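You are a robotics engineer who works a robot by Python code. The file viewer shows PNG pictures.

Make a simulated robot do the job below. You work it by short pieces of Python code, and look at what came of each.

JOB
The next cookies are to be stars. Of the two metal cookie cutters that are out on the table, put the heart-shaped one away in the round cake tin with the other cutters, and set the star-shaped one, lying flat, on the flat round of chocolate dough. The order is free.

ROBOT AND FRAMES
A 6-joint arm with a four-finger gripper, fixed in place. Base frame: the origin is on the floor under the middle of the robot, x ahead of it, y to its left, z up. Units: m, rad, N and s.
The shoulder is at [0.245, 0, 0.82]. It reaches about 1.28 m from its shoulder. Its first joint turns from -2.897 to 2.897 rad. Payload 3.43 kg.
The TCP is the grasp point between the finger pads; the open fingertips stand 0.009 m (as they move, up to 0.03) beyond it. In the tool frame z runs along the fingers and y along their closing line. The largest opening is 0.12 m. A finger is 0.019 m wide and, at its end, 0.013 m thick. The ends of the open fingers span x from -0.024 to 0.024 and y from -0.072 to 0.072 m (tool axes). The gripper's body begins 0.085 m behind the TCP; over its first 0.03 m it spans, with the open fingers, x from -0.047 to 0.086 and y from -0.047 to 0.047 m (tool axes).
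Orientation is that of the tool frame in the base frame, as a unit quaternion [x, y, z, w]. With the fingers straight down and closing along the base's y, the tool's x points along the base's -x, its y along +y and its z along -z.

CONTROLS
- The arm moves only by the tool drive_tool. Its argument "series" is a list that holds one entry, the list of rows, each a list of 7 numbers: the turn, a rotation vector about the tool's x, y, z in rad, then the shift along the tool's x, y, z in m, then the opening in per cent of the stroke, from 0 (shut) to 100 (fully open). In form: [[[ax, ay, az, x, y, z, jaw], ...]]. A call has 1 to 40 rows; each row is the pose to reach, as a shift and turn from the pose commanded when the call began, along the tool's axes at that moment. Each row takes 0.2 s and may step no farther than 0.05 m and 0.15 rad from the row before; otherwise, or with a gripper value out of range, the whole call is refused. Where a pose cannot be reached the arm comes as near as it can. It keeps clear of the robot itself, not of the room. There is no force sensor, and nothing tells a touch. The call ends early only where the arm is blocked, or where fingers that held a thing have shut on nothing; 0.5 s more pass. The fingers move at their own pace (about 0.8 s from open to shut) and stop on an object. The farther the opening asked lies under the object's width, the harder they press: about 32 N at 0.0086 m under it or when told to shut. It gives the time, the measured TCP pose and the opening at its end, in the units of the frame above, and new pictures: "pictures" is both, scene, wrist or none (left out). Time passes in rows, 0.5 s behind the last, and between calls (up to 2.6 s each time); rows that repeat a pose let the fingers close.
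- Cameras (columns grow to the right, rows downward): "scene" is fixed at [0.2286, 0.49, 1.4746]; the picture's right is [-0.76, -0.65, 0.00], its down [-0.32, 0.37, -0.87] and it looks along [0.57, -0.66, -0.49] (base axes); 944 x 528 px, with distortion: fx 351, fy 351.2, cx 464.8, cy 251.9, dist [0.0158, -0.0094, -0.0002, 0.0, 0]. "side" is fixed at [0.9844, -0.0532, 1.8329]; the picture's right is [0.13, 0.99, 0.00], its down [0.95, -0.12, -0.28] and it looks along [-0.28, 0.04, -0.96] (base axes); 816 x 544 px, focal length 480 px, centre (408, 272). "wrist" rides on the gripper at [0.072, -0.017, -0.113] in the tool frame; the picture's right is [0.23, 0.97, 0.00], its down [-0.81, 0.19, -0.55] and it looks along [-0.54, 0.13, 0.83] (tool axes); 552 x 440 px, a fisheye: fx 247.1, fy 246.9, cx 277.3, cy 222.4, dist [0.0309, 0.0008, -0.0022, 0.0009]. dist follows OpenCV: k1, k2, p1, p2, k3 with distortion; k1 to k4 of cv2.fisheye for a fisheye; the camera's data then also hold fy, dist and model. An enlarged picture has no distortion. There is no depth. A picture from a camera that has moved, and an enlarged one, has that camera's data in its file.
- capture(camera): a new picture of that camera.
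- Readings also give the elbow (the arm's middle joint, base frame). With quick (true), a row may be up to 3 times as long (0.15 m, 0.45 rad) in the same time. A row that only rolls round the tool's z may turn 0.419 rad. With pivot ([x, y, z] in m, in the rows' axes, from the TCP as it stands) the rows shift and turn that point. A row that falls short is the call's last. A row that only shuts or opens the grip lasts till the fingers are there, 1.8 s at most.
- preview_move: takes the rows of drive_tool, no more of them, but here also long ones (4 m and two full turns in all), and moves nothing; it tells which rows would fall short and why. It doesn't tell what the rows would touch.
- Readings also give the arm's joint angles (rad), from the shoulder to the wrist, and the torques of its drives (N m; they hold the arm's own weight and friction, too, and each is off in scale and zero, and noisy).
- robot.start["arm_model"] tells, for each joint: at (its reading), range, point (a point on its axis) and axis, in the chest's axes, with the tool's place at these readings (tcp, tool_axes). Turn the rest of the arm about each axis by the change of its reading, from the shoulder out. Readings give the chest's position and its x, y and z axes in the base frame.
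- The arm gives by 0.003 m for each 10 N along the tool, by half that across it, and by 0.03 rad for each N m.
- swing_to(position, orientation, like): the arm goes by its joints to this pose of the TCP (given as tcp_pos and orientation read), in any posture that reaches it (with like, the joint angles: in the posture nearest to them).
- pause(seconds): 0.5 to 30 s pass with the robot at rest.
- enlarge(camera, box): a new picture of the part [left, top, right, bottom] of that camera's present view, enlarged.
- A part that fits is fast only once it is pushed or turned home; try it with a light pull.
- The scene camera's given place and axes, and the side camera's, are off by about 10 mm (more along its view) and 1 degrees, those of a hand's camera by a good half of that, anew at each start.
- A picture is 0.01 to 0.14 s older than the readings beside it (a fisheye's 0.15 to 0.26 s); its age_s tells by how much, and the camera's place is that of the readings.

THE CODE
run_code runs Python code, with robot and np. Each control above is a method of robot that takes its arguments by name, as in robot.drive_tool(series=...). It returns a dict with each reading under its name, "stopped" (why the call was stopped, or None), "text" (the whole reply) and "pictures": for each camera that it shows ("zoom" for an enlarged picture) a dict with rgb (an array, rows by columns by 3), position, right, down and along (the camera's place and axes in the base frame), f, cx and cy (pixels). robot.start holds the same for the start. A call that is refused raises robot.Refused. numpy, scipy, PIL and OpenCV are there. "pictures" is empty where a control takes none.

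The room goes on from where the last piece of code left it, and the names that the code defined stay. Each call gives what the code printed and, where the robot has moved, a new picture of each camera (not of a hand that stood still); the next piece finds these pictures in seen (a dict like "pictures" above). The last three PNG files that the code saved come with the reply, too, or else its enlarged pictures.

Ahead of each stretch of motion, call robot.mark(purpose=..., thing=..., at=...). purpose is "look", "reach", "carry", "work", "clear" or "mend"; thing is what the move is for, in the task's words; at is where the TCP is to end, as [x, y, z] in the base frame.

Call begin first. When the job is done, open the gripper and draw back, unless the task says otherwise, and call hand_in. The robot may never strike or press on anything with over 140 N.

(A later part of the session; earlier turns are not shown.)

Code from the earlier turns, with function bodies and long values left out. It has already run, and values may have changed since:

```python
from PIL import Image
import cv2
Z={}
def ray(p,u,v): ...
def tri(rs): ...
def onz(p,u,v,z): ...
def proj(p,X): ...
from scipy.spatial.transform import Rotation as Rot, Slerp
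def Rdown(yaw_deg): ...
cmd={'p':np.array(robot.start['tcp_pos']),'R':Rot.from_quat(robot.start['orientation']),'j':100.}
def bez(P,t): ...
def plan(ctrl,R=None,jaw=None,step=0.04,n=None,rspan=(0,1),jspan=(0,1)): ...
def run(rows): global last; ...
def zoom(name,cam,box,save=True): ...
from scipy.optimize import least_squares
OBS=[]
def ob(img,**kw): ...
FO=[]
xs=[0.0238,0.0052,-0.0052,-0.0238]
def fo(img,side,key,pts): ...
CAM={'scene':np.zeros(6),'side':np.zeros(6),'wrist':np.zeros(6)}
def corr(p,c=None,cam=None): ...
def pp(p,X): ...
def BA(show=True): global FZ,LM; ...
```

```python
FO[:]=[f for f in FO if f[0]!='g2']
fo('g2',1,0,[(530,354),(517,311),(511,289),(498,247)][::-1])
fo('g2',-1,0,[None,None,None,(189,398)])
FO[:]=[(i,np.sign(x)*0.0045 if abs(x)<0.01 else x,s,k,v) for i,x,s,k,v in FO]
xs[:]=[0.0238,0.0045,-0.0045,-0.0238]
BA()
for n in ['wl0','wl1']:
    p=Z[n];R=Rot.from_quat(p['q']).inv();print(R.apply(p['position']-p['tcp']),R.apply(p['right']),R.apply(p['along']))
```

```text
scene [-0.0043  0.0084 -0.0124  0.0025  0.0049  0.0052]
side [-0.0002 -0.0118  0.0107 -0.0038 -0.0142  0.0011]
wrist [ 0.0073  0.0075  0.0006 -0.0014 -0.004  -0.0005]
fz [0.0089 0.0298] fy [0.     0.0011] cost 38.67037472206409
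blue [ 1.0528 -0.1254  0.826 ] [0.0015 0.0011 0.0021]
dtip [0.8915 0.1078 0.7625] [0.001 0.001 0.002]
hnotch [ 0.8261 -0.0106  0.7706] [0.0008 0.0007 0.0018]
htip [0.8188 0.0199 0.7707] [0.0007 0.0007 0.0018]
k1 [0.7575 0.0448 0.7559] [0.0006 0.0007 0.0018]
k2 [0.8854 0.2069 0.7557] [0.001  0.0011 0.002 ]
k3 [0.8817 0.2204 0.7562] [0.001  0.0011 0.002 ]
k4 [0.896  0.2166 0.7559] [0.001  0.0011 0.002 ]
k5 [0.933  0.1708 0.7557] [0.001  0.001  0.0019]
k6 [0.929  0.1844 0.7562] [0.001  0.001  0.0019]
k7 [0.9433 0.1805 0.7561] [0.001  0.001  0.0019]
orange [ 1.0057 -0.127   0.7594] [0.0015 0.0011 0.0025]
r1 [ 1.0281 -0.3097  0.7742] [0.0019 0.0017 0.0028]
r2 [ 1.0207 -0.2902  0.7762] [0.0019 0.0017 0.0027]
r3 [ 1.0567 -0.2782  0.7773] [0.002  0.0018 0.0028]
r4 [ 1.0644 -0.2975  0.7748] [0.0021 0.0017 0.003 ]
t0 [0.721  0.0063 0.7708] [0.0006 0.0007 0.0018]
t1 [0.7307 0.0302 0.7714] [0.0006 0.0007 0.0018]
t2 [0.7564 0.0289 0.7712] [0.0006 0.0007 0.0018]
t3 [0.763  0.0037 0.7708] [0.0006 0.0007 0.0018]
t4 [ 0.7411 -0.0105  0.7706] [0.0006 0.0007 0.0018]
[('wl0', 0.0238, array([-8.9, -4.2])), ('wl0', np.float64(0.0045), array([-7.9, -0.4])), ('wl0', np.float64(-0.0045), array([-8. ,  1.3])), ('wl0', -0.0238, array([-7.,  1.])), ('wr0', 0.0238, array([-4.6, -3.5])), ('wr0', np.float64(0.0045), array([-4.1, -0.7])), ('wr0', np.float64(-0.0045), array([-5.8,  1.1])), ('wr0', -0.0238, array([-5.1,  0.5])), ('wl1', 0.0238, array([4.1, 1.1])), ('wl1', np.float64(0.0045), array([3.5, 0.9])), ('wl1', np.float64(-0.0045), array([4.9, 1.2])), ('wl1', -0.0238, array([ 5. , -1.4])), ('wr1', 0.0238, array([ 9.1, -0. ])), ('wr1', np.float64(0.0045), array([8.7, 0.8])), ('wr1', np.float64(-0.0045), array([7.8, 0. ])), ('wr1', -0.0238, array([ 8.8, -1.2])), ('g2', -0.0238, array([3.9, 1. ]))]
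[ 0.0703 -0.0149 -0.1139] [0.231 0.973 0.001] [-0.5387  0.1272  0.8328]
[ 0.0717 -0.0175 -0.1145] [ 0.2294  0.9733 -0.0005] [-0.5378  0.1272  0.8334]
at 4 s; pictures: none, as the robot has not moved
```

```python
robot.mark(purpose='reach',thing='heart-shaped cookie cutter',at=[0.8235,0.0005,0.788])
rows,W=plan([[0.82,0.004,0.885],[0.8235,0.0005,0.825]],Rdown(13.5),56,step=0.036)
r=run(rows)
p=corr(robot.capture(camera='wrist')['pictures']['wrist'],cam='wrist')
uv=proj(p,[[0.742,0.012,0.77],[0.8235,0.0,0.77],[0.92,0.15,0.76]]);print(uv)
zoom('wh2','wrist',[200,130,360,290]);zoom('ws2','wrist',[uv[0,0]-50,uv[0,1]-50,uv[0,0]+60,uv[0,1]+60]);zoom('cg2','scene',[385,295,455,365])
```

```text
t: 5.5
tcp_pos: [0.8224, 0.0005, 0.824]
orientation: [-0.119, 0.993, -0.001, -0.001]
opening: 0.0663
joint angles: [0.0, 0.178, 0.0, 2.122, -0.002, 1.56, -0.237]
joint torques: [-0.19, -24.35, -1.49, -16.7, -0.12, -0.04, 0.24]
elbow: [0.3349, 0.0017, 1.3071]
joints allow a turn about the tool's z of: [3.142, -2.618]
chest position: [0.2554, -0.0011, 0.8156]
chest axes: [[0.9999, 0.0, -0.0133], [0.0, 1.0, 0.0], [0.0133, 0.0, 0.9999]]
cmd [0.8235 0.0005 0.825 ] [-0.1175  0.9931  0.      0.    ]
[[350.907   97.1544]
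 [278.5158 186.7548]
 [353.4671 304.1429]]
wh2 (552, 552, 3) 788.6 265.9 321.3
ws2 (552, 552, 3) 816.3 -59.0 773.5
cg2 (523, 944, 3) 2627.9 806.9 -322.4
at 6 s; pictures: scene, wrist, side, wh2.png, ws2.png, cg2.png
```

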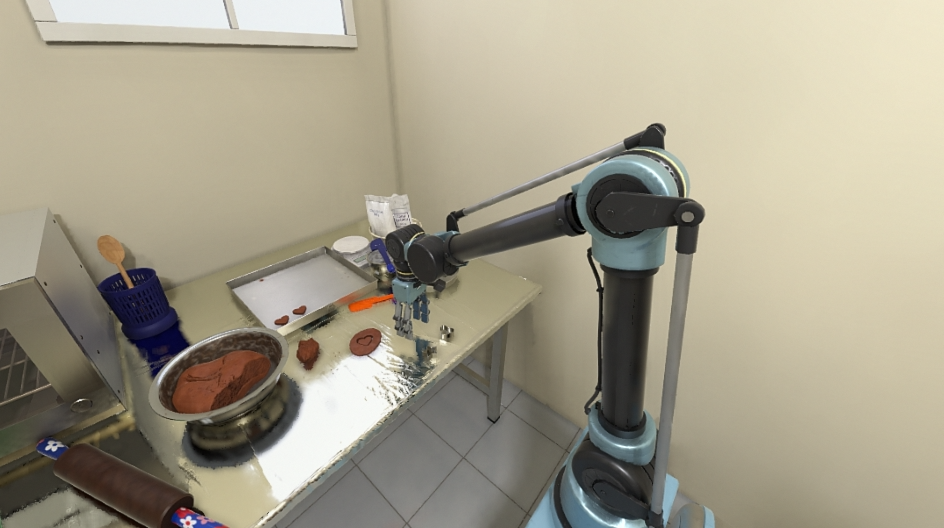

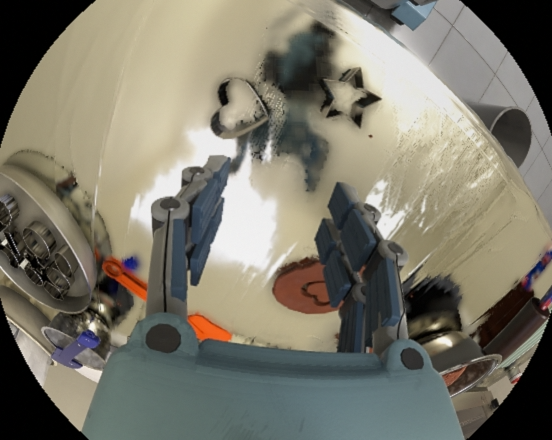

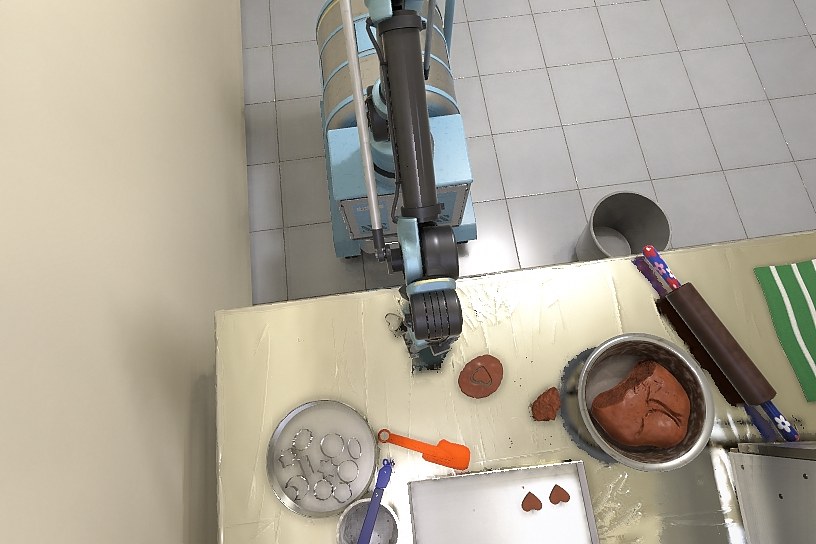

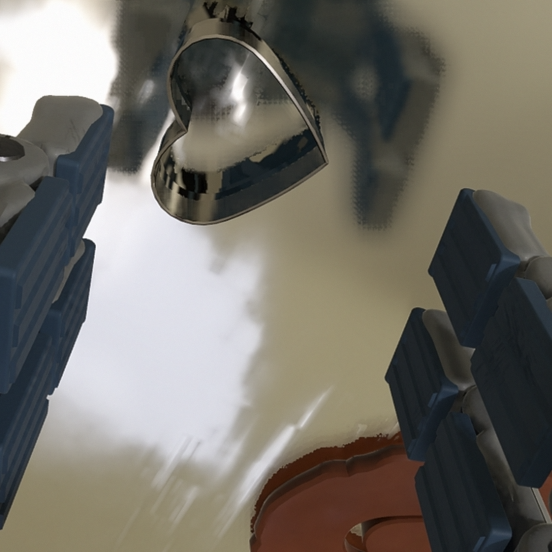

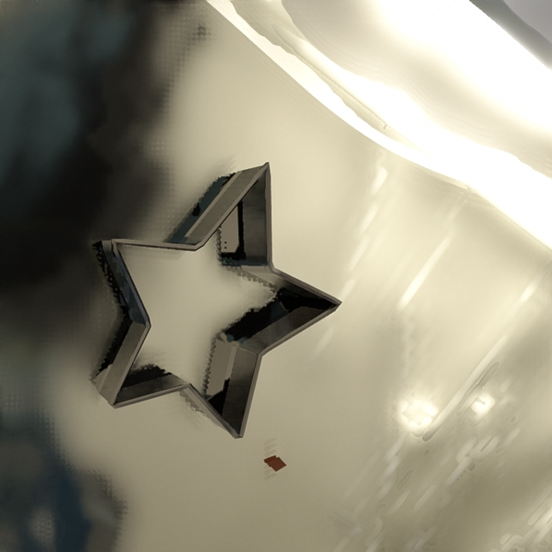

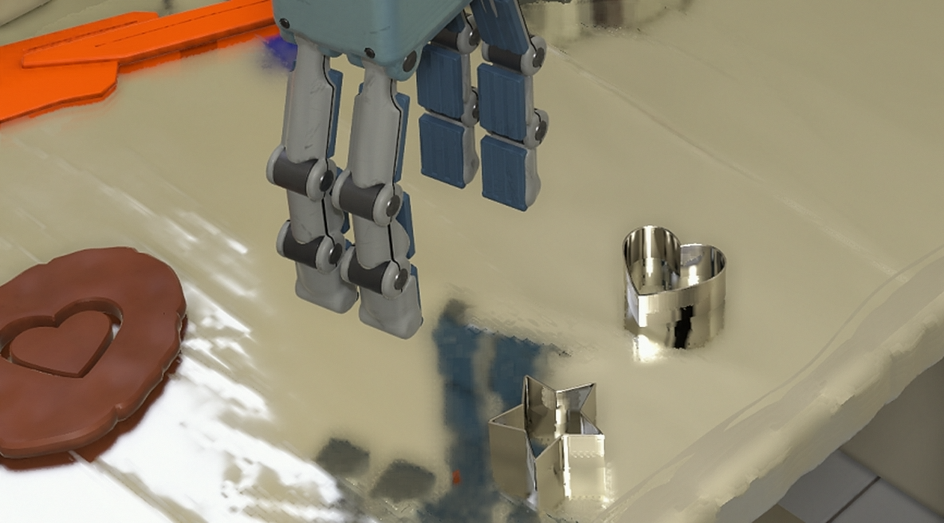

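```python
zoom('wh2b','wrist',[185,55,295,165]);zoom('sh2','side',[360,290,440,360]);zoom('ch2','scene',[415,315,470,370])
```

```text
wh2b (552, 552, 3) 924.9 449.6 770.7
sh2 (544, 816, 3) 3726.8 470.2 -139.9
ch2 (523, 944, 3) 3347.6 684.3 -601.4
at 6 s; pictures: wh2b.png, sh2.png, ch2.png
```

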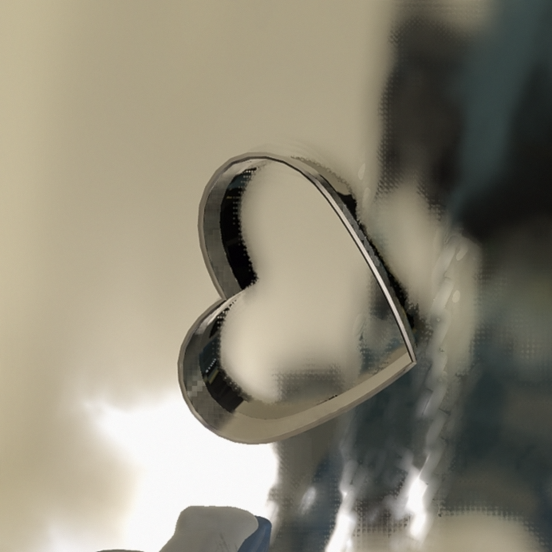

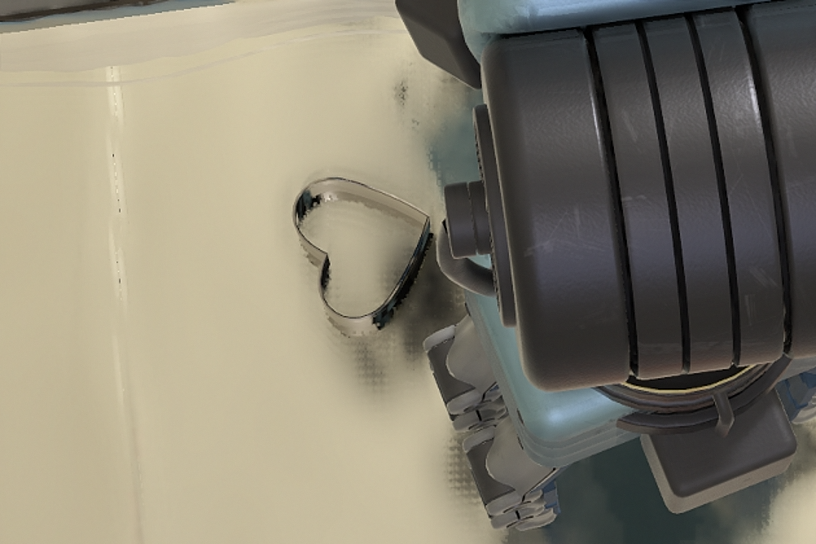

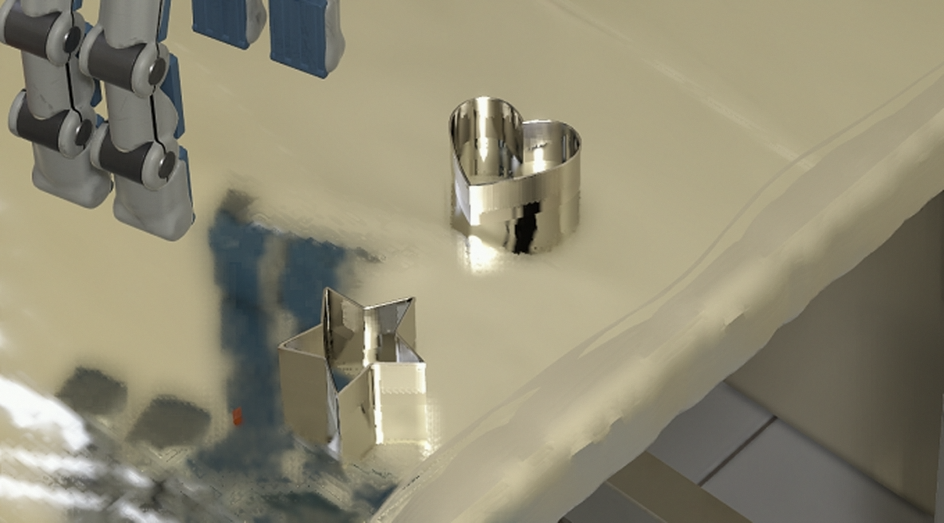

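```python
ob('wh2b',Htip=(415,362),Hnotch=(224,299));ob('sh2',Htip=(429,216),Hnotch=(327,254));ob('ch2',Htip=(470,185),Hnotch=(523,123))
ob('ws2',t0=(268,163),t1=(341,303),t2=(241,437),t3=(113,407),t4=(111,241),k1=(275,463))
fo('cg2',-1,1,[(526,212),(483,196),(463,189),(421,173)])
fo('wh2',-1,1,[(114,107),(102,201),(96,241),(85,321)])
fo('wh2',1,1,[(462,188),(428,271),(414,307),(385,378)])
# use the camera-derived TCP for the finger corners seen by the wrist camera
for k,p in Z.items():
    if p['cam']=='wrist':
        p['tcp']=p['position']-Rot.from_quat(p['q']).apply([0.072,-0.017,-0.113])
print(Z['wh2']['tcp'],Z['ws1']['tcp'],Z['wl0']['tcp'])
BA()
a=LM['Htip']-LM['Hnotch'];print('yaw',np.degrees(np.arctan2(-a[0],a[1])))
p=corr(Z['wh2b']);zt=LM['Htip'][2]
O=np.array([onz(p,*h,zt) for h in [(415,362),(380,270),(330,195),(290,160),(255,153),(220,168),(202,200),(199,235),(208,272),(224,299),(200,316),(183,345),(178,378),(190,415),(218,438),(255,444),(300,433),(355,402)]])
print(cmd['R'].inv().apply(O-LM['Hnotch']))
```

```text
[ 0.824  -0.0004  0.8261] [0.766  0.0557 0.9313] [0.3592 0.2824 1.0752]
scene [-0.0061  0.0036 -0.0062  0.0063  0.0028  0.0067]
side [-0.0028 -0.0078  0.0087 -0.0061 -0.0163  0.002 ]
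wrist [ 0.0031  0.0112  0.0025 -0.0015 -0.0024 -0.0019]
fz [0.0089 0.0272] fy [0.0006 0.0004] cost 284.75144384890274
Hnotch [ 0.7744 -0.0622  0.7829] [0.0007 0.0006 0.0015]
Htip [ 0.7666 -0.0355  0.7816] [0.0007 0.0007 0.0015]
blue [ 1.0532 -0.123   0.8286] [0.0011 0.0009 0.0018]
dtip [0.8923 0.1097 0.7659] [0.0008 0.0007 0.0017]
hnotch [ 0.8271 -0.0084  0.7729] [0.0006 0.0005 0.0014]
htip [0.8198 0.022  0.7732] [0.0005 0.0005 0.0014]
k1 [0.7587 0.0468 0.7585] [0.0004 0.0004 0.0013]
k2 [0.8863 0.2087 0.7596] [0.0008 0.0008 0.0016]
k3 [0.8826 0.2222 0.7602] [0.0009 0.0008 0.0016]
k4 [0.8969 0.2184 0.7599] [0.0009 0.0008 0.0016]
k5 [0.9337 0.1726 0.7595] [0.0008 0.0007 0.0016]
k6 [0.9298 0.1862 0.7601] [0.0008 0.0007 0.0016]
k7 [0.944  0.1823 0.76  ] [0.0008 0.0008 0.0016]
orange [ 1.0064 -0.1242  0.7619] [0.0012 0.0009 0.0021]
r1 [ 1.0289 -0.3066  0.7758] [0.0015 0.0014 0.0023]
r2 [ 1.0214 -0.2873  0.7777] [0.0015 0.0014 0.0022]
r3 [ 1.0574 -0.2752  0.779 ] [0.0016 0.0015 0.0024]
r4 [ 1.0651 -0.2943  0.7765] [0.0016 0.0014 0.0025]
t0 [0.7219 0.0082 0.7729] [0.0004 0.0004 0.0013]
t1 [0.7318 0.0322 0.7737] [0.0004 0.0004 0.0013]
t2 [0.7576 0.0308 0.7735] [0.0004 0.0004 0.0013]
t3 [0.7642 0.0058 0.773 ] [0.0004 0.0004 0.0014]
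t4 [ 0.7424 -0.0086  0.7723] [0.0004 0.0004 0.0014]
[('wt1', 'orange', array([-1.7,  3.1])), ('wh2b', 'Htip', array([  -1.6, -119.9])), ('wh2b', 'Hnotch', array([ -1.4, -97.8])), ('sh2', 'Htip', array([57.9,  0.3])), ('sh2', 'Hnotch', array([70.9,  0.8])), ('ch2', 'Htip', array([-48.9,  -0.2])), ('ch2', 'Hnotch', array([-58.2,   0.1]))]
yaw 16.30921218687465
[[-0.0147  0.0316  0.0013]
 [-0.0034  0.0237  0.0013]
 [ 0.0043  0.0148  0.0013]
 [ 0.0072  0.0085  0.0013]
 [ 0.0068  0.0036  0.0013]
 [ 0.0039 -0.001   0.0013]
 [-0.0006 -0.0032  0.0013]
 [-0.0052 -0.0032  0.0013]
 [-0.0097 -0.0014  0.0013]
 [-0.0128  0.0013  0.0013]
 [-0.016  -0.0021  0.0013]
 [-0.0208 -0.0043  0.0013]
 [-0.0259 -0.0046  0.0013]
 [-0.0311 -0.0023  0.0013]
 [-0.0337  0.0025  0.0013]
 [-0.0332  0.0085  0.0013]
 [-0.0297  0.0155  0.0013]
 [-0.0228  0.0234  0.0013]]
at 6 s; pictures: none, as the robot has not moved
```

```python
OBS[:]=[o for o in OBS if o[1] not in('Htip','Hnotch')]
BA()
zt=LM['htip'][2]
for n,t,k in [('wh2',(327,162),(187,131)),('wh2b',(415,362),(224,299)),('sh2',(429,216),(327,254)),('cg2',(639,294),(680,245)),('ch2',(470,185),(523,123))]:
    p=corr(Z[n]);print(n,p['age_s'],p['position'],onz(p,*t,zt),onz(p,*k,zt))
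print(robot.capture(camera='wrist')['text'])
zoom('wh2c','wrist',[160,35,300,175]);zoom('sh2c','side',[360,290,440,360]);zoom('ch2c','scene',[415,315,470,370])
```

```text
scene [-0.0057  0.0052 -0.0074  0.0046  0.0028  0.0063]
side [-0.0039 -0.0078  0.0093 -0.0064 -0.0177  0.0016]
wrist [ 0.004   0.0093  0.0013 -0.0011 -0.0023 -0.0014]
fz [0.0089 0.0271] fy [0.0004 0.0003] cost 21.457997749972428
blue [ 1.0532 -0.1235  0.8286] [0.0011 0.0009 0.0018]
dtip [0.8924 0.1093 0.7657] [0.0008 0.0007 0.0017]
hnotch [ 0.8271 -0.0088  0.773 ] [0.0006 0.0005 0.0014]
htip [0.8198 0.0216 0.7732] [0.0005 0.0005 0.0014]
k1 [0.7588 0.0465 0.7585] [0.0004 0.0004 0.0013]
k2 [0.8864 0.2083 0.7594] [0.0008 0.0008 0.0016]
k3 [0.8828 0.2218 0.7599] [0.0009 0.0008 0.0016]
k4 [0.897  0.218  0.7596] [0.0009 0.0008 0.0016]
k5 [0.9338 0.1722 0.7593] [0.0008 0.0007 0.0016]
k6 [0.9299 0.1858 0.7598] [0.0008 0.0007 0.0016]
k7 [0.9441 0.1819 0.7597] [0.0008 0.0008 0.0016]
orange [ 1.0064 -0.1249  0.7619] [0.0011 0.0009 0.0021]
r1 [ 1.0288 -0.3073  0.776 ] [0.0015 0.0014 0.0023]
r2 [ 1.0214 -0.2878  0.778 ] [0.0015 0.0014 0.0022]
r3 [ 1.0573 -0.2759  0.7792] [0.0016 0.0015 0.0023]
r4 [ 1.0651 -0.2951  0.7766] [0.0016 0.0014 0.0025]
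t0 [0.7222 0.008  0.773 ] [0.0004 0.0004 0.0013]
t1 [0.7319 0.032  0.7738] [0.0004 0.0004 0.0013]
t2 [0.7576 0.0305 0.7736] [0.0004 0.0004 0.0013]
t3 [0.7642 0.0055 0.7732] [0.0004 0.0004 0.0014]
t4 [ 0.7426 -0.0088  0.7725] [0.0004 0.0003 0.0014]
[]
wh2 0.195 [ 0.7564 -0.0359  0.9393] [0.8087 0.0074 0.7732] [ 0.8163 -0.0232  0.7732]
wh2b 0.189 [ 0.7564 -0.0358  0.9394] [ 0.7828 -0.0275  0.7732] [ 0.7883 -0.059   0.7732]
sh2 0.053 [ 0.9663 -0.0573  1.8363] [ 0.7626 -0.0523  0.7732] [ 0.7696 -0.0829  0.7732]
cg2 0.038 [0.2278 0.4839 1.4691] [ 0.7625 -0.0522  0.7732] [ 0.7695 -0.0825  0.7732]
ch2 0.038 [0.2278 0.4839 1.4691] [ 0.7623 -0.0518  0.7732] [ 0.7689 -0.0821  0.7732]
taken
wh2c (552, 552, 3) 673.3 451.7 682.9
sh2c (544, 816, 3) 3726.8 470.2 -139.9
ch2c (523, 944, 3) 3347.6 684.3 -601.4
at 6 s; pictures: wh2c.png, sh2c.png, ch2c.png
```

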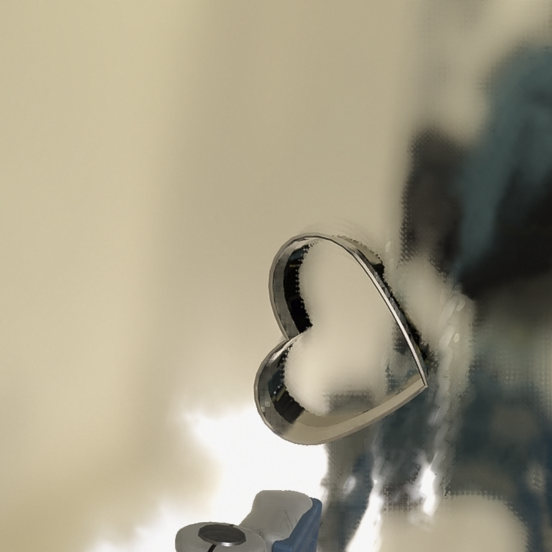

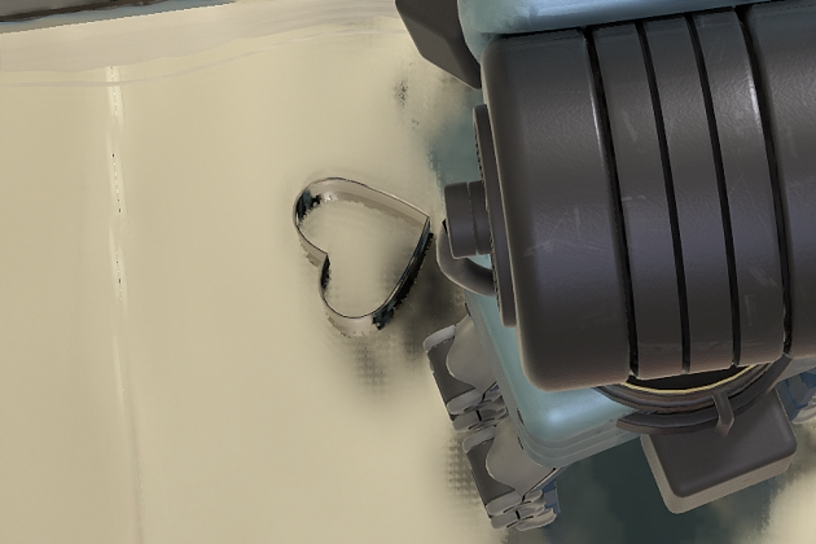

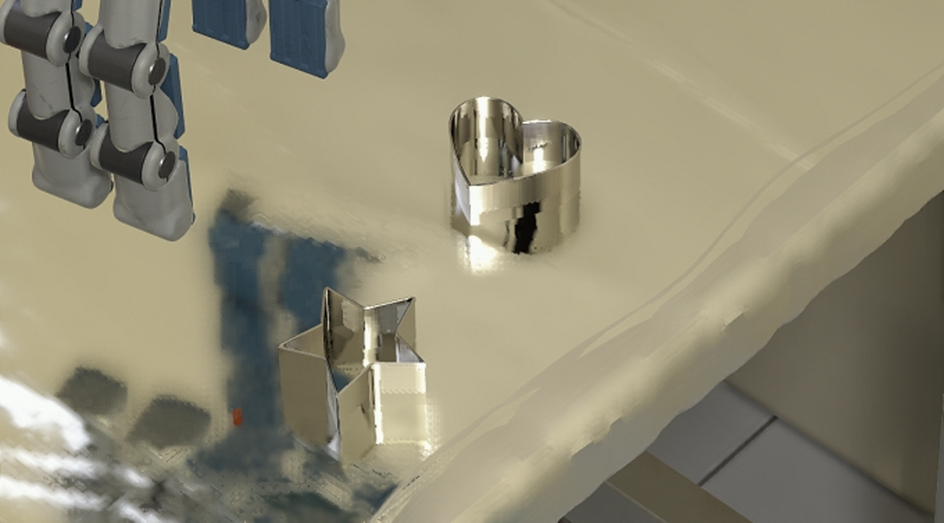

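```python
robot.mark(purpose='reach',thing='heart-shaped cookie cutter',at=[0.767,-0.0718,0.788])
rows,W=plan([[0.772,-0.066,0.828],[0.767,-0.0718,0.814]],Rdown(13),56,step=0.03)
r=run(rows)
```

```text
t: 7.3
tcp_pos: [0.7654, -0.0716, 0.8138]
orientation: [-0.114, 0.993, 0.0, 0.0]
opening: 0.0663
joint angles: [0.141, 0.091, 0.0, 2.168, 0.002, 1.559, -0.372]
joint torques: [-0.02, -19.69, -0.44, -17.06, -0.03, 0.16, 0.27]
elbow: [0.2911, -0.0065, 1.3121]
joints allow a turn about the tool's z of: [3.316, -2.618]
chest position: [0.2554, -0.0011, 0.8156]
chest axes: [[0.9999, 0.0, -0.0133], [0.0, 1.0, 0.0], [0.0133, 0.0, 0.9999]]
cmd [ 0.767  -0.0718  0.814 ] [-0.1132  0.9936 -0.      0.    ]
at 7 s; pictures: scene, wrist, side
```

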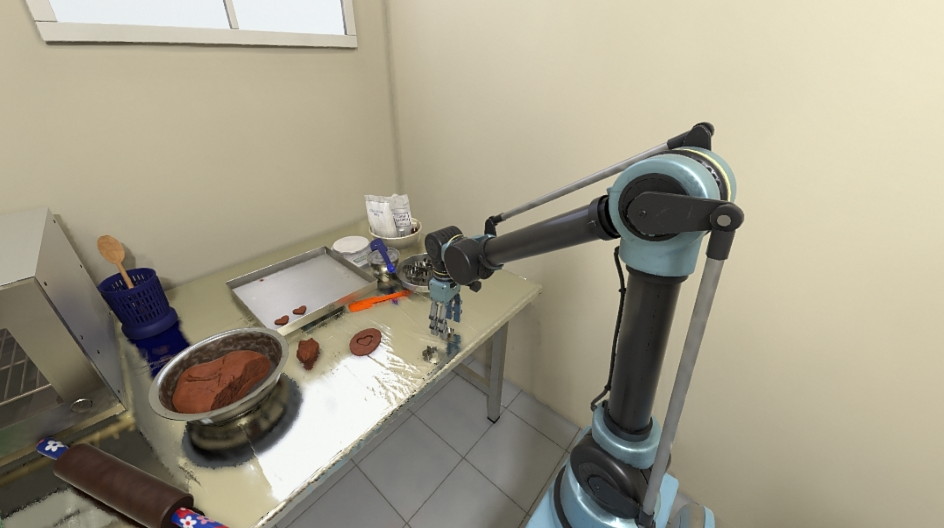

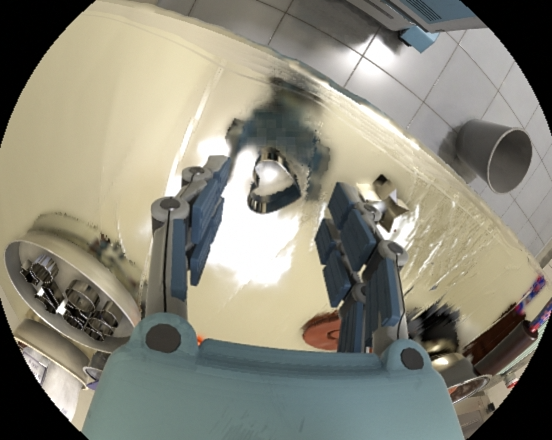

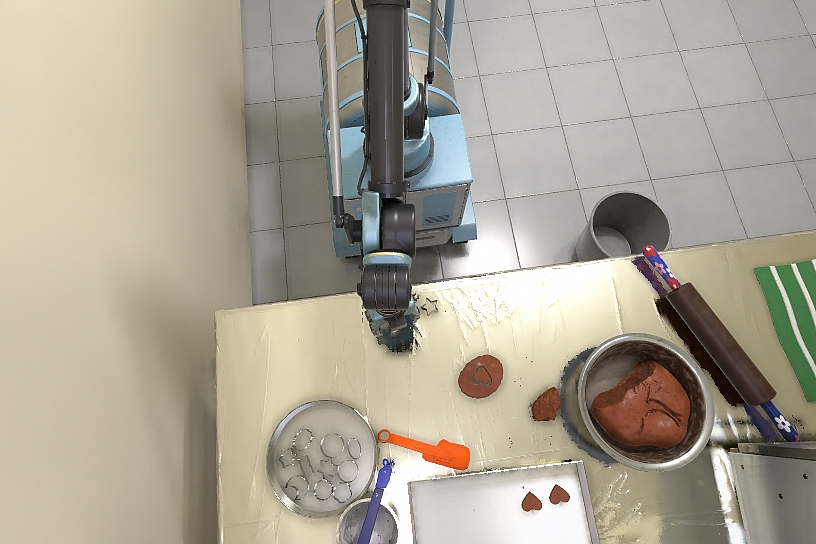

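```python
zoom('wh3','wrist',[200,120,360,280]);zoom('ws3','wrist',[380,100,500,220]);zoom('cg3','scene',[410,295,480,365])
```

```text
wh3 (552, 552, 3) 780.1 265.7 357.1
ws3 (552, 552, 3) 599.3 -263.0 503.0
cg3 (523, 944, 3) 2627.9 620.0 -322.4
at 7 s; pictures: wh3.png, ws3.png, cg3.png
```

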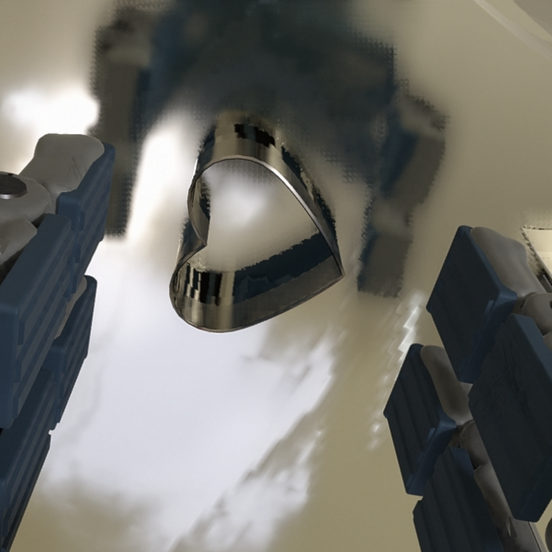

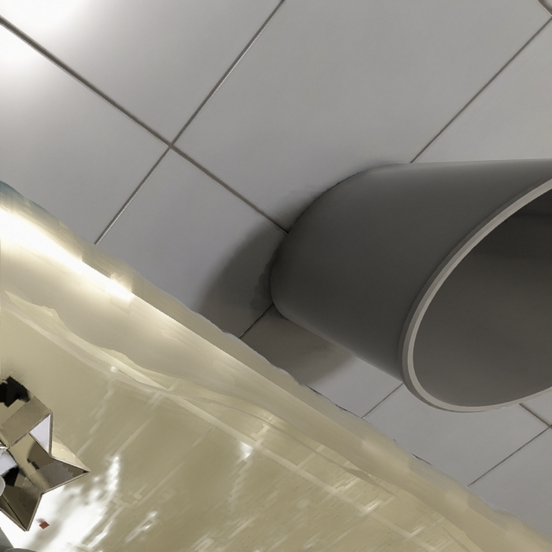

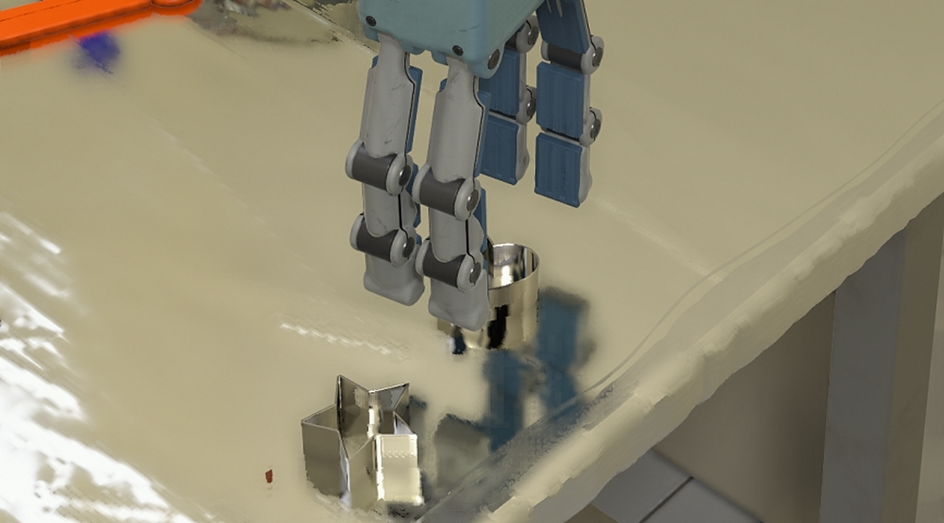

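```python
def fixtcp():
    for k,p in Z.items():
        if p['cam']=='wrist':
            p['tcp']=p['position']-Rot.from_quat(p['q']).apply([0.072,-0.017,-0.113])
fixtcp()
ob('wh3',Htip=(343,276),Hnotch=(205,245));ob('sh2',Htip=(429,216),Hnotch=(327,254));ob('ch2',Htip=(470,185),Hnotch=(523,123))
ob('ws3',k1=(43,524),t1=(90,472),t2=(27,531),t0=(52,414))
fo('cg3',-1,1,[(579,208),(535,192),(516,185),None])
BA()
print(Z['wh3']['tcp'])
a=LM['Htip']-LM['Hnotch'];print('yaw',np.degrees(np.arctan2(-a[0],a[1])))
p=corr(Z['wh3']);zt=LM['Htip'][2]
O=np.array([onz(p,*h,zt) for h in [(343,276),(320,228),(290,188),(262,163),(235,156),(205,168),(189,195),(190,222),(205,245),(182,262),(169,290),(177,315),(205,331),(240,328),(290,307)]])
print(cmd['R'].inv().apply(O-cmd['p']))
# wall height from the scene picture: the star's corner, top and foot
q=corr(Z['c2'])
for z in [0.773,0.760,0.758,0.756,0.754]: print(z,pp(q,np.r_[LM['t2'][:2],z]),pp(q,np.r_[LM['t0'][:2],z]),pp(corr(Z['ws2']),np.r_[LM['t3'][:2],z]),pp(corr(Z['ws2']),np.r_[LM['t0'][:2],z]))
```

```text
scene [-0.0066  0.0047 -0.0092  0.0054  0.0018  0.0021]
side [-0.0099 -0.0135  0.009  -0.0007 -0.0238 -0.0013]
wrist [ 0.0061  0.0112  0.0003 -0.0014 -0.0021 -0.0014]
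fz [0.009  0.0277] fy [0.0004 0.0003] cost 43.867298778019425
Hnotch [ 0.7697 -0.0842  0.7699] [0.0006 0.0006 0.0014]
Htip [ 0.7627 -0.0533  0.7702] [0.0006 0.0006 0.0014]
blue [ 1.0548 -0.1237  0.8269] [0.0011 0.0009 0.0017]
dtip [0.893  0.1098 0.7636] [0.0008 0.0007 0.0017]
hnotch [ 0.8275 -0.009   0.771 ] [0.0006 0.0005 0.0014]
htip [0.8202 0.0215 0.7713] [0.0005 0.0005 0.0014]
k1 [0.7587 0.0464 0.7564] [0.0005 0.0004 0.0013]
k2 [0.8869 0.2093 0.7571] [0.0008 0.0008 0.0016]
k3 [0.8832 0.2228 0.7576] [0.0009 0.0008 0.0016]
k4 [0.8975 0.219  0.7574] [0.0009 0.0008 0.0016]
k5 [0.9345 0.1732 0.7571] [0.0008 0.0007 0.0015]
k6 [0.9305 0.1868 0.7576] [0.0008 0.0007 0.0015]
k7 [0.9448 0.1829 0.7575] [0.0008 0.0007 0.0015]
orange [ 1.0081 -0.1256  0.7595] [0.0012 0.0009 0.002 ]
r1 [ 1.0312 -0.3093  0.7734] [0.0015 0.0015 0.0022]
r2 [ 1.0236 -0.2896  0.7756] [0.0014 0.0014 0.0021]
r3 [ 1.0597 -0.2776  0.7767] [0.0016 0.0015 0.0022]
r4 [ 1.0676 -0.2971  0.774 ] [0.0016 0.0014 0.0024]
t0 [0.7219 0.0077 0.7711] [0.0004 0.0004 0.0013]
t1 [0.7318 0.0317 0.7717] [0.0004 0.0004 0.0013]
t2 [0.7576 0.0304 0.7716] [0.0004 0.0004 0.0013]
t3 [0.7643 0.0054 0.7715] [0.0005 0.0004 0.0014]
t4 [ 0.7424 -0.009   0.7709] [0.0004 0.0003 0.0013]
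[('ws2', 't0', array([-4.4,  0.6])), ('ws2', 't1', array([-6.2, -1.6])), ('ws2', 't2', array([-3.8, -2.5])), ('ws2', 't3', array([-2.9, -3.4])), ('ws2', 'k1', array([-3.5, -1.4])), ('wh3', 'Htip', array([3. , 2.4])), ('wh3', 'Hnotch', array([4.1, 2.4])), ('ws3', 'k1', array([2.6, 3.4])), ('ws3', 't1', array([3.1, 2.6])), ('ws3', 't2', array([3.9, 3.4])), ('g2', -0.0238, array([-1.1,  3.6])), ('cg3', 0.0238, array([-3.5, -3.3])), ('cg3', 0.0045, array([-2.5, -2.8])), ('cg3', -0.0045, array([-3.4, -2.9]))]
[ 0.7664 -0.0726  0.8143]
yaw 12.634832477439527
[[ 0.0004  0.0181  0.0438]
 [ 0.0105  0.0099  0.0438]
 [ 0.0177  0.0012  0.0438]
 [ 0.0216 -0.0058  0.0438]
 [ 0.0218 -0.0116  0.0438]
 [ 0.0178 -0.0171  0.0438]
 [ 0.0112 -0.0192  0.0438]
 [ 0.0052 -0.0179  0.0438]
 [ 0.0007 -0.0137  0.0438]
 [-0.0046 -0.0178  0.0438]
 [-0.0122 -0.0194  0.0438]
 [-0.0183 -0.0165  0.0438]
 [-0.0211 -0.0093  0.0438]
 [-0.0184 -0.0015  0.0438]
 [-0.0101  0.0085  0.0438]]
0.773 [468.5764 324.0826] [630.3098 342.8282] [111.5956 404.9642] [267.4461 162.6636]
0.76 [471.059  360.9066] [631.7132 379.7221] [ 99.8118 394.1961] [242.3181 168.6573]
0.758 [471.4379 366.528 ] [631.9274 385.3539] [ 98.136  392.6648] [238.7841 169.5003]
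0.756 [471.8161 372.1378] [632.1412 390.974 ] [ 96.4937 391.164 ] [235.3302 170.3241]
0.754 [472.1935 377.736 ] [632.3545 396.5825] [ 94.8838 389.6928] [231.9535 171.1295]
at 7 s; pictures: none, as the robot has not moved
```

```python
robot.mark(purpose='reach',thing='heart-shaped cookie cutter',at=[0.767,-0.073,0.7885])
rows,W=plan([[0.767,-0.073,0.7885]],Rdown(13),46,n=3)
rows.append(rows[-1][:6]+[24.])
r=run(rows)
zoom('wh4','wrist',[200,140,360,300]);zoom('cg4','scene',[410,295,480,365])
```

```text
t: 9.0
tcp_pos: [0.7654, -0.0741, 0.7905]
orientation: [-0.115, 0.993, 0.003, 0.001]
opening: 0.034
joint angles: [0.145, 0.129, 0.0, 2.231, 0.005, 1.559, -0.375]
joint torques: [0.04, -20.81, -1.38, -15.27, 0.2, -0.09, 0.21]
elbow: [0.3087, -0.0073, 1.312]
joints allow a turn about the tool's z of: [3.316, -2.618]
chest position: [0.2554, -0.0011, 0.8157]
chest axes: [[0.9999, 0.0, -0.0133], [0.0, 1.0, 0.0], [0.0133, 0.0, 0.9999]]
cmd [ 0.767  -0.073   0.7885] [-0.1132  0.9936  0.      0.    ]
wh4 (552, 552, 3) 795.5 266.0 284.7
cg4 (523, 944, 3) 2627.9 620.0 -322.4
at 9 s; pictures: scene, wrist, side, wh4.png, cg4.png
```

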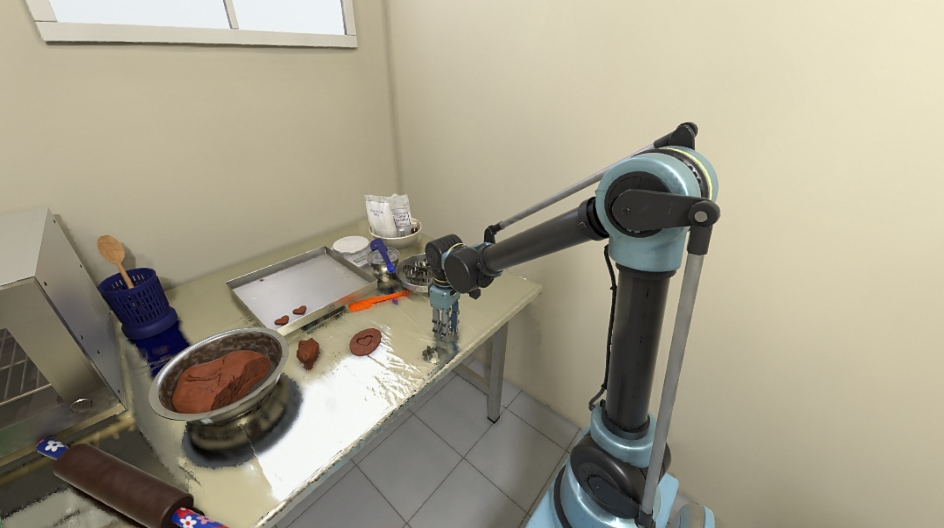

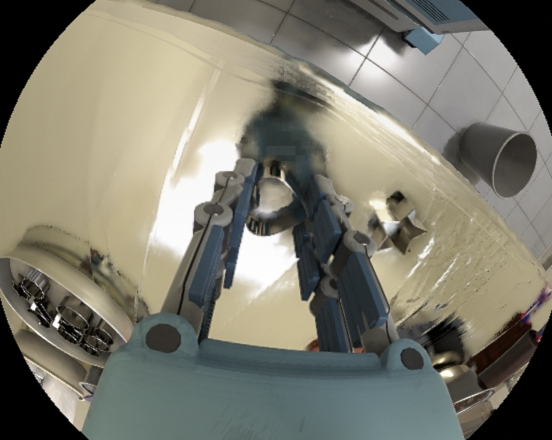

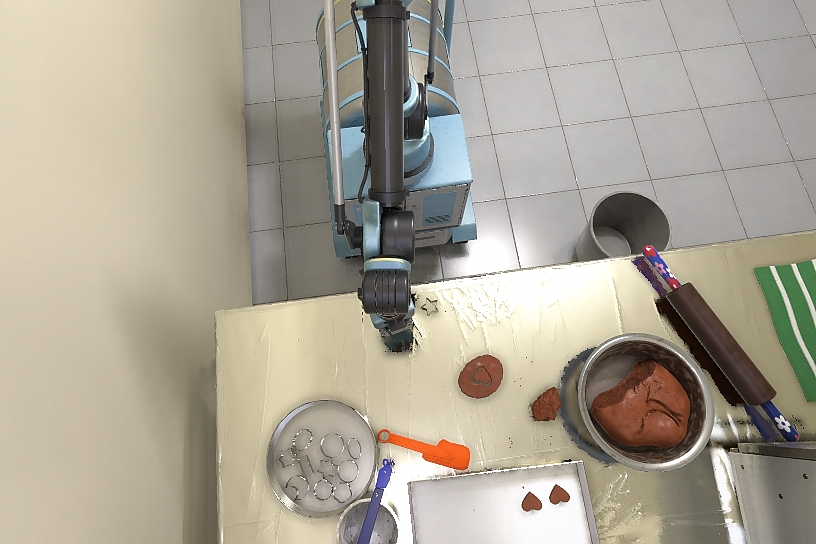

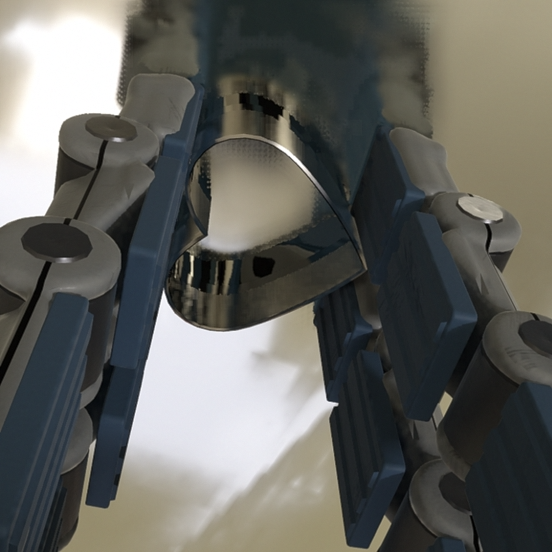

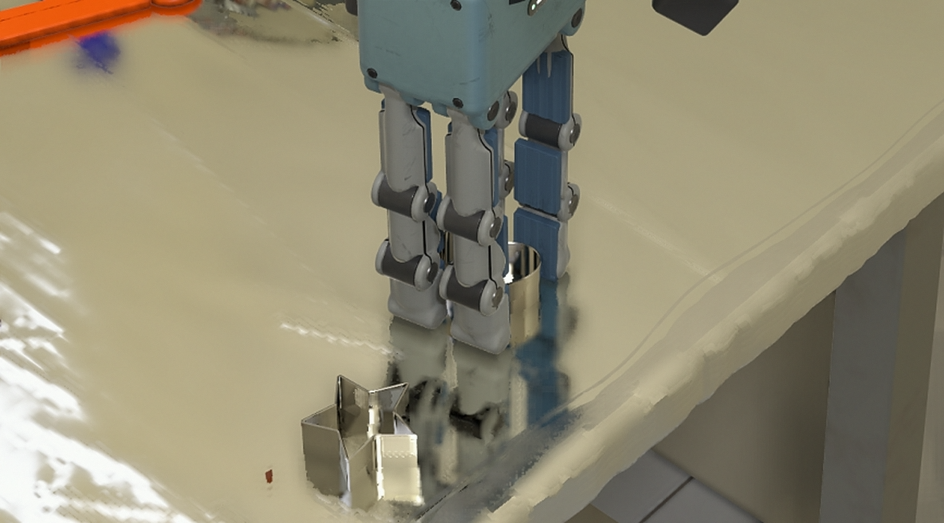

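```python
fixtcp();print(Z['wh4']['tcp'])
rim={'s2':[(180,285),(627,260),(415,38),(390,514),(250,110),(570,107),(240,442),(575,420)],
     'c3':[(293,265),(330,198),(420,152),(540,134),(640,146),(350,350),(480,383),(600,375),(680,349)],
     'wt1':[(25,168),(90,117),(200,131),(330,198),(420,289),(441,350),(380,401),(270,380),(150,323),(50,232)]}
def rr(x):
    return np.array([np.linalg.norm(onz(corr(Z[k]),*u,x[2])[:2]-x[:2])-x[3] for k,v in rim.items() for u in v])
s=least_squares(rr,[1.03,-0.25,0.79,0.11],loss='soft_l1',f_scale=0.002);print(s.x,rr(s.x));TIN=s.x
q=corr(Z['s2'])
print('floor edge',np.array([onz(q,*u,0.759) for u in [(300,98),(350,68),(420,55),(490,68),(545,102)]]))
print('cutters',np.array([onz(q,*u,0.775) for u in [(320,160),(345,156),(368,185),(405,200),(425,178),(448,172),(475,181),(527,191)]]))
img=Z['s2']['rgb'].copy()
def draw(img,q,c,yaw,z):
    R=Rdown(yaw)
    hl=Rdown(13).inv().apply(O-np.array([0.767,-0.073,0.7885]));hl[:,2]=0
    polys=[hl]+[np.array([[-.024,s*.024,0],[.024,s*.024,0],[.024,s*.04,0],[-.024,s*.04,0]]) for s in(-1,1)]
    for P in polys:
        X=R.apply(P)+np.r_[c,z]
        cv2.polylines(img,[np.int32([pp(q,x) for x in X])],True,(255,0,0),1)
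draw(img,q,[0.962,-0.251],5,0.77)
Image.fromarray(img).save('o.png')
zoom('st4','side',[235,370,505,540])
```

```text
[ 0.7675 -0.0739  0.791 ]
[ 1.0317 -0.2564  0.7854  0.1142] [ 0.0016  0.0012  0.001   0.0008  0.0018  0.0017 -0.0002  0.0011 -0.0005
  0.0007  0.0006  0.0003 -0.0006  0.0005 -0.0009 -0.0005  0.0002  0.001
  0.0005 -0.0003 -0.0033 -0.0043 -0.0008  0.002  -0.0091 -0.0078 -0.0023]
floor edge [[ 0.9395 -0.3102  0.759 ]
 [ 0.9275 -0.282   0.759 ]
 [ 0.9258 -0.2435  0.759 ]
 [ 0.9377 -0.2062  0.759 ]
 [ 0.9593 -0.1784  0.759 ]]
cutters [[ 0.9727 -0.298   0.775 ]
 [ 0.9725 -0.2847  0.775 ]
 [ 0.9886 -0.2737  0.775 ]
 [ 0.9987 -0.2549  0.775 ]
 [ 0.9892 -0.2435  0.775 ]
 [ 0.9878 -0.2311  0.775 ]
 [ 0.9942 -0.2174  0.775 ]
 [ 1.0028 -0.1906  0.775 ]]
st4 (544, 816, 3) 1449.3 522.8 -278.0
at 9 s; pictures: o.png, st4.png
```

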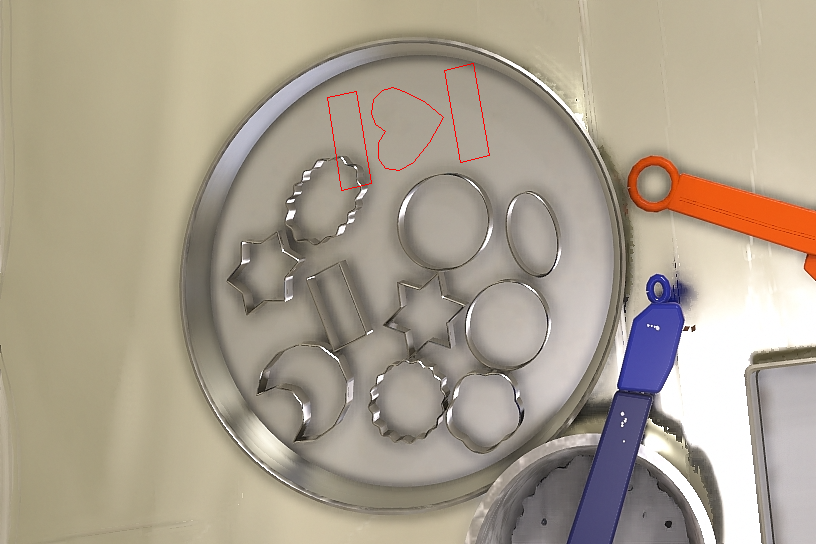

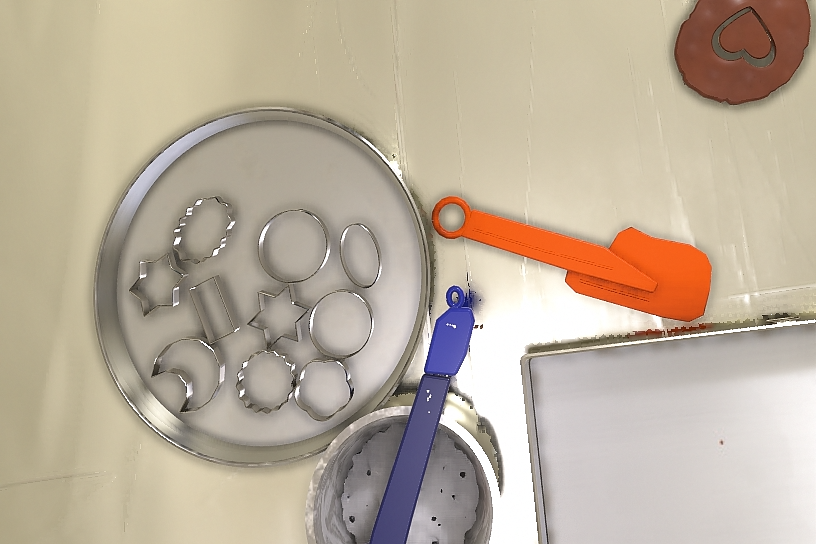

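```python
def ell(c,a,b,ang):
    t=np.linspace(0,2*np.pi,60);ang=np.radians(ang)
    return np.c_[c[0]+a*np.cos(t)*np.cos(ang)-b*np.sin(t)*np.sin(ang),c[1]+a*np.cos(t)*np.sin(ang)+b*np.sin(t)*np.cos(ang)]
E=np.vstack([ell((327,200),48,36,-52),ell((445,221),48,48,0),ell((534,233),44,26,80)])
OB=np.array([onz(q,*u,0.774)[:2] for u in E])
best=[]
for yaw in range(-40,31,5):
    R2=Rdown(yaw).as_matrix()[:2,:2];b=(-1,)
    for x in np.arange(0.945,0.985,0.001):
        for y in np.arange(-0.28,-0.2,0.001):
            c=np.array([x,y]);L=np.abs((OB-c)@R2)-[0.024,0.036]
            d1=np.linalg.norm(np.maximum(L,0),axis=1).min()
            C=np.array([[a,b_] for a in(-.024,.024) for b_ in(-.036,.036)])@R2.T+c
            d2=(0.1065-np.linalg.norm(C-TIN[:2],axis=1)).min()
            if min(d1,d2)>b[0]: b=(min(d1,d2),yaw,x,y)
    print(np.array(b))
```

```text
[  0.    -40.      0.967  -0.251]
[  0.    -35.      0.966  -0.25 ]
[  0.0001 -30.       0.966   -0.219 ]
[  0.0004 -25.       0.963   -0.226 ]
[  0.0009 -20.       0.962   -0.23  ]
[  0.0018 -15.       0.96    -0.237 ]
[  0.0007 -10.       0.962   -0.236 ]
[ 0.    -5.     0.956 -0.25 ]
[ 0.     0.     0.956 -0.257]
[ 0.     5.     0.956 -0.263]
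[ 0.    10.     0.957 -0.27 ]
[ 0.    15.     0.959 -0.277]
[ 0.    20.     0.961 -0.28 ]
[ 0.    25.     0.963 -0.28 ]
[ 0.    30.     0.965 -0.28 ]
at 9 s; pictures: none, as the robot has not moved
```

```python
from scipy.spatial import cKDTree
hl=Rdown(13).inv().apply(O-np.array([0.767,-0.073,0.7885]))[:,:2]
def dens(P,n=8):
    return np.vstack([np.linspace(a,b,n,endpoint=False) for a,b in zip(P,np.roll(P,-1,0))])
FP=[np.array([[-.024,s*.017],[.024,s*.017],[.024,s*.0355],[-.024,s*.0355]]) for s in(-1,1)]
SH=np.vstack([dens(hl,3)]+[dens(f,14) for f in FP])
def search(OB,tin,yaws):
    tree=cKDTree(OB)
    for yaw in yaws:
        R2=Rdown(yaw).as_matrix()[:2,:2];b=(-1,);S=SH@R2.T
        for x in np.arange(0.95,0.978,0.001):
            for y in np.arange(-0.262,-0.195,0.001):
                P=S+[x,y]
                d2=(0.1066-np.linalg.norm(P-tin[:2],axis=1)).min()
                if d2<b[0]: continue
                d1=tree.query(P)[0].min()
                if min(d1,d2)>b[0]: b=(min(d1,d2),yaw,x,y)
        print(np.array(b))
search(OB,TIN,range(-45,11,5))
def draw(img,q,c,yaw,z):
    R=Rdown(yaw)
    for P in [hl]+FP:
        X=R.apply(np.c_[P,np.zeros(len(P))])+np.r_[c,z]
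        cv2.polylines(img,[np.int32([pp(q,x) for x in X])],True,(255,0,0),1)
img=Z['s2']['rgb'].copy();draw(img,q,[0.961,-0.232],-18,0.774)
for u in E: cv2.circle(img,(int(u[0]),int(u[1])),1,(0,255,0),-1)
Image.fromarray(img).save('o.png')
```

```text
[  0.0015 -45.       0.971   -0.232 ]
[  0.0015 -40.       0.97    -0.229 ]
[  0.0015 -35.       0.969   -0.227 ]
[  0.0015 -30.       0.968   -0.231 ]
[  0.0015 -25.       0.965   -0.237 ]
[  0.0014 -20.       0.962   -0.23  ]
[  0.002 -15.      0.96   -0.237]
[  0.0016 -10.       0.966   -0.232 ]
[ 0.0016 -5.      0.967  -0.233 ]
[ 0.0014  0.      0.966  -0.237 ]
[ 0.0012  5.      0.977  -0.23  ]
[ 0.0012 10.      0.977  -0.233 ]
at 9 s; pictures: o.png
```

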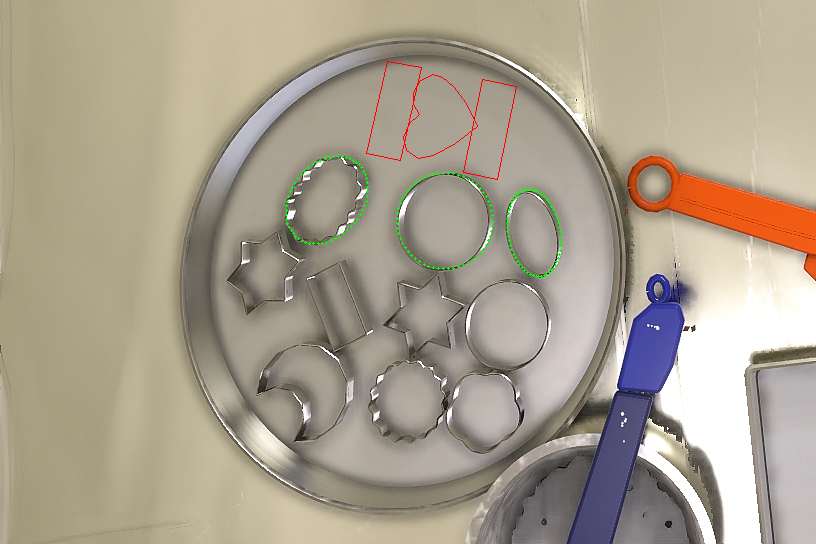

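```python
robot.mark(purpose='carry',thing='heart-shaped cookie cutter',at=[0.96,-0.237,0.794])
rows,W=plan([[0.767,-0.073,0.88],[0.955,-0.233,0.89],[0.96,-0.237,0.828]],Rdown(-15),24,step=0.036,rspan=(0.1,0.9))
print(W);t=robot.preview_move(series=[rows])['text'];print(t)
if 'every row' in t: r=run(rows)
```

```text
[[ 0.7692 -0.0749  0.805 ]
 [ 0.7784 -0.0827  0.8241]
 [ 0.7951 -0.0969  0.841 ]
 [ 0.8173 -0.1158  0.8538]
 [ 0.8428 -0.1375  0.8623]
 [ 0.8694 -0.1602  0.8667]
 [ 0.8957 -0.1825  0.8669]
 [ 0.9198 -0.203   0.8632]
 [ 0.9401 -0.2202  0.8553]
 [ 0.9545 -0.2324  0.8429]
 [ 0.96   -0.237   0.828 ]]
every row is in reach
t: 11.8
tcp_pos: [0.9607, -0.2398, 0.8304]
orientation: [0.129, 0.992, 0.002, 0.0]
opening: 0.034
joint angles: [0.33, 0.489, 0.0, 1.974, 0.009, 1.559, -0.072]
joint torques: [-0.39, -35.73, -1.44, -18.14, -0.07, 0.04, 0.27]
elbow: [0.4668, -0.0755, 1.2585]
joints allow a turn about the tool's z of: [2.967, -2.793]
chest position: [0.2554, -0.0011, 0.8156]
chest axes: [[0.9999, 0.0, -0.0134], [0.0, 1.0, 0.0], [0.0134, 0.0, 0.9999]]
cmd [ 0.96  -0.237  0.828] [0.1305 0.9914 0.     0.    ]
at 12 s; pictures: scene, wrist, side
```

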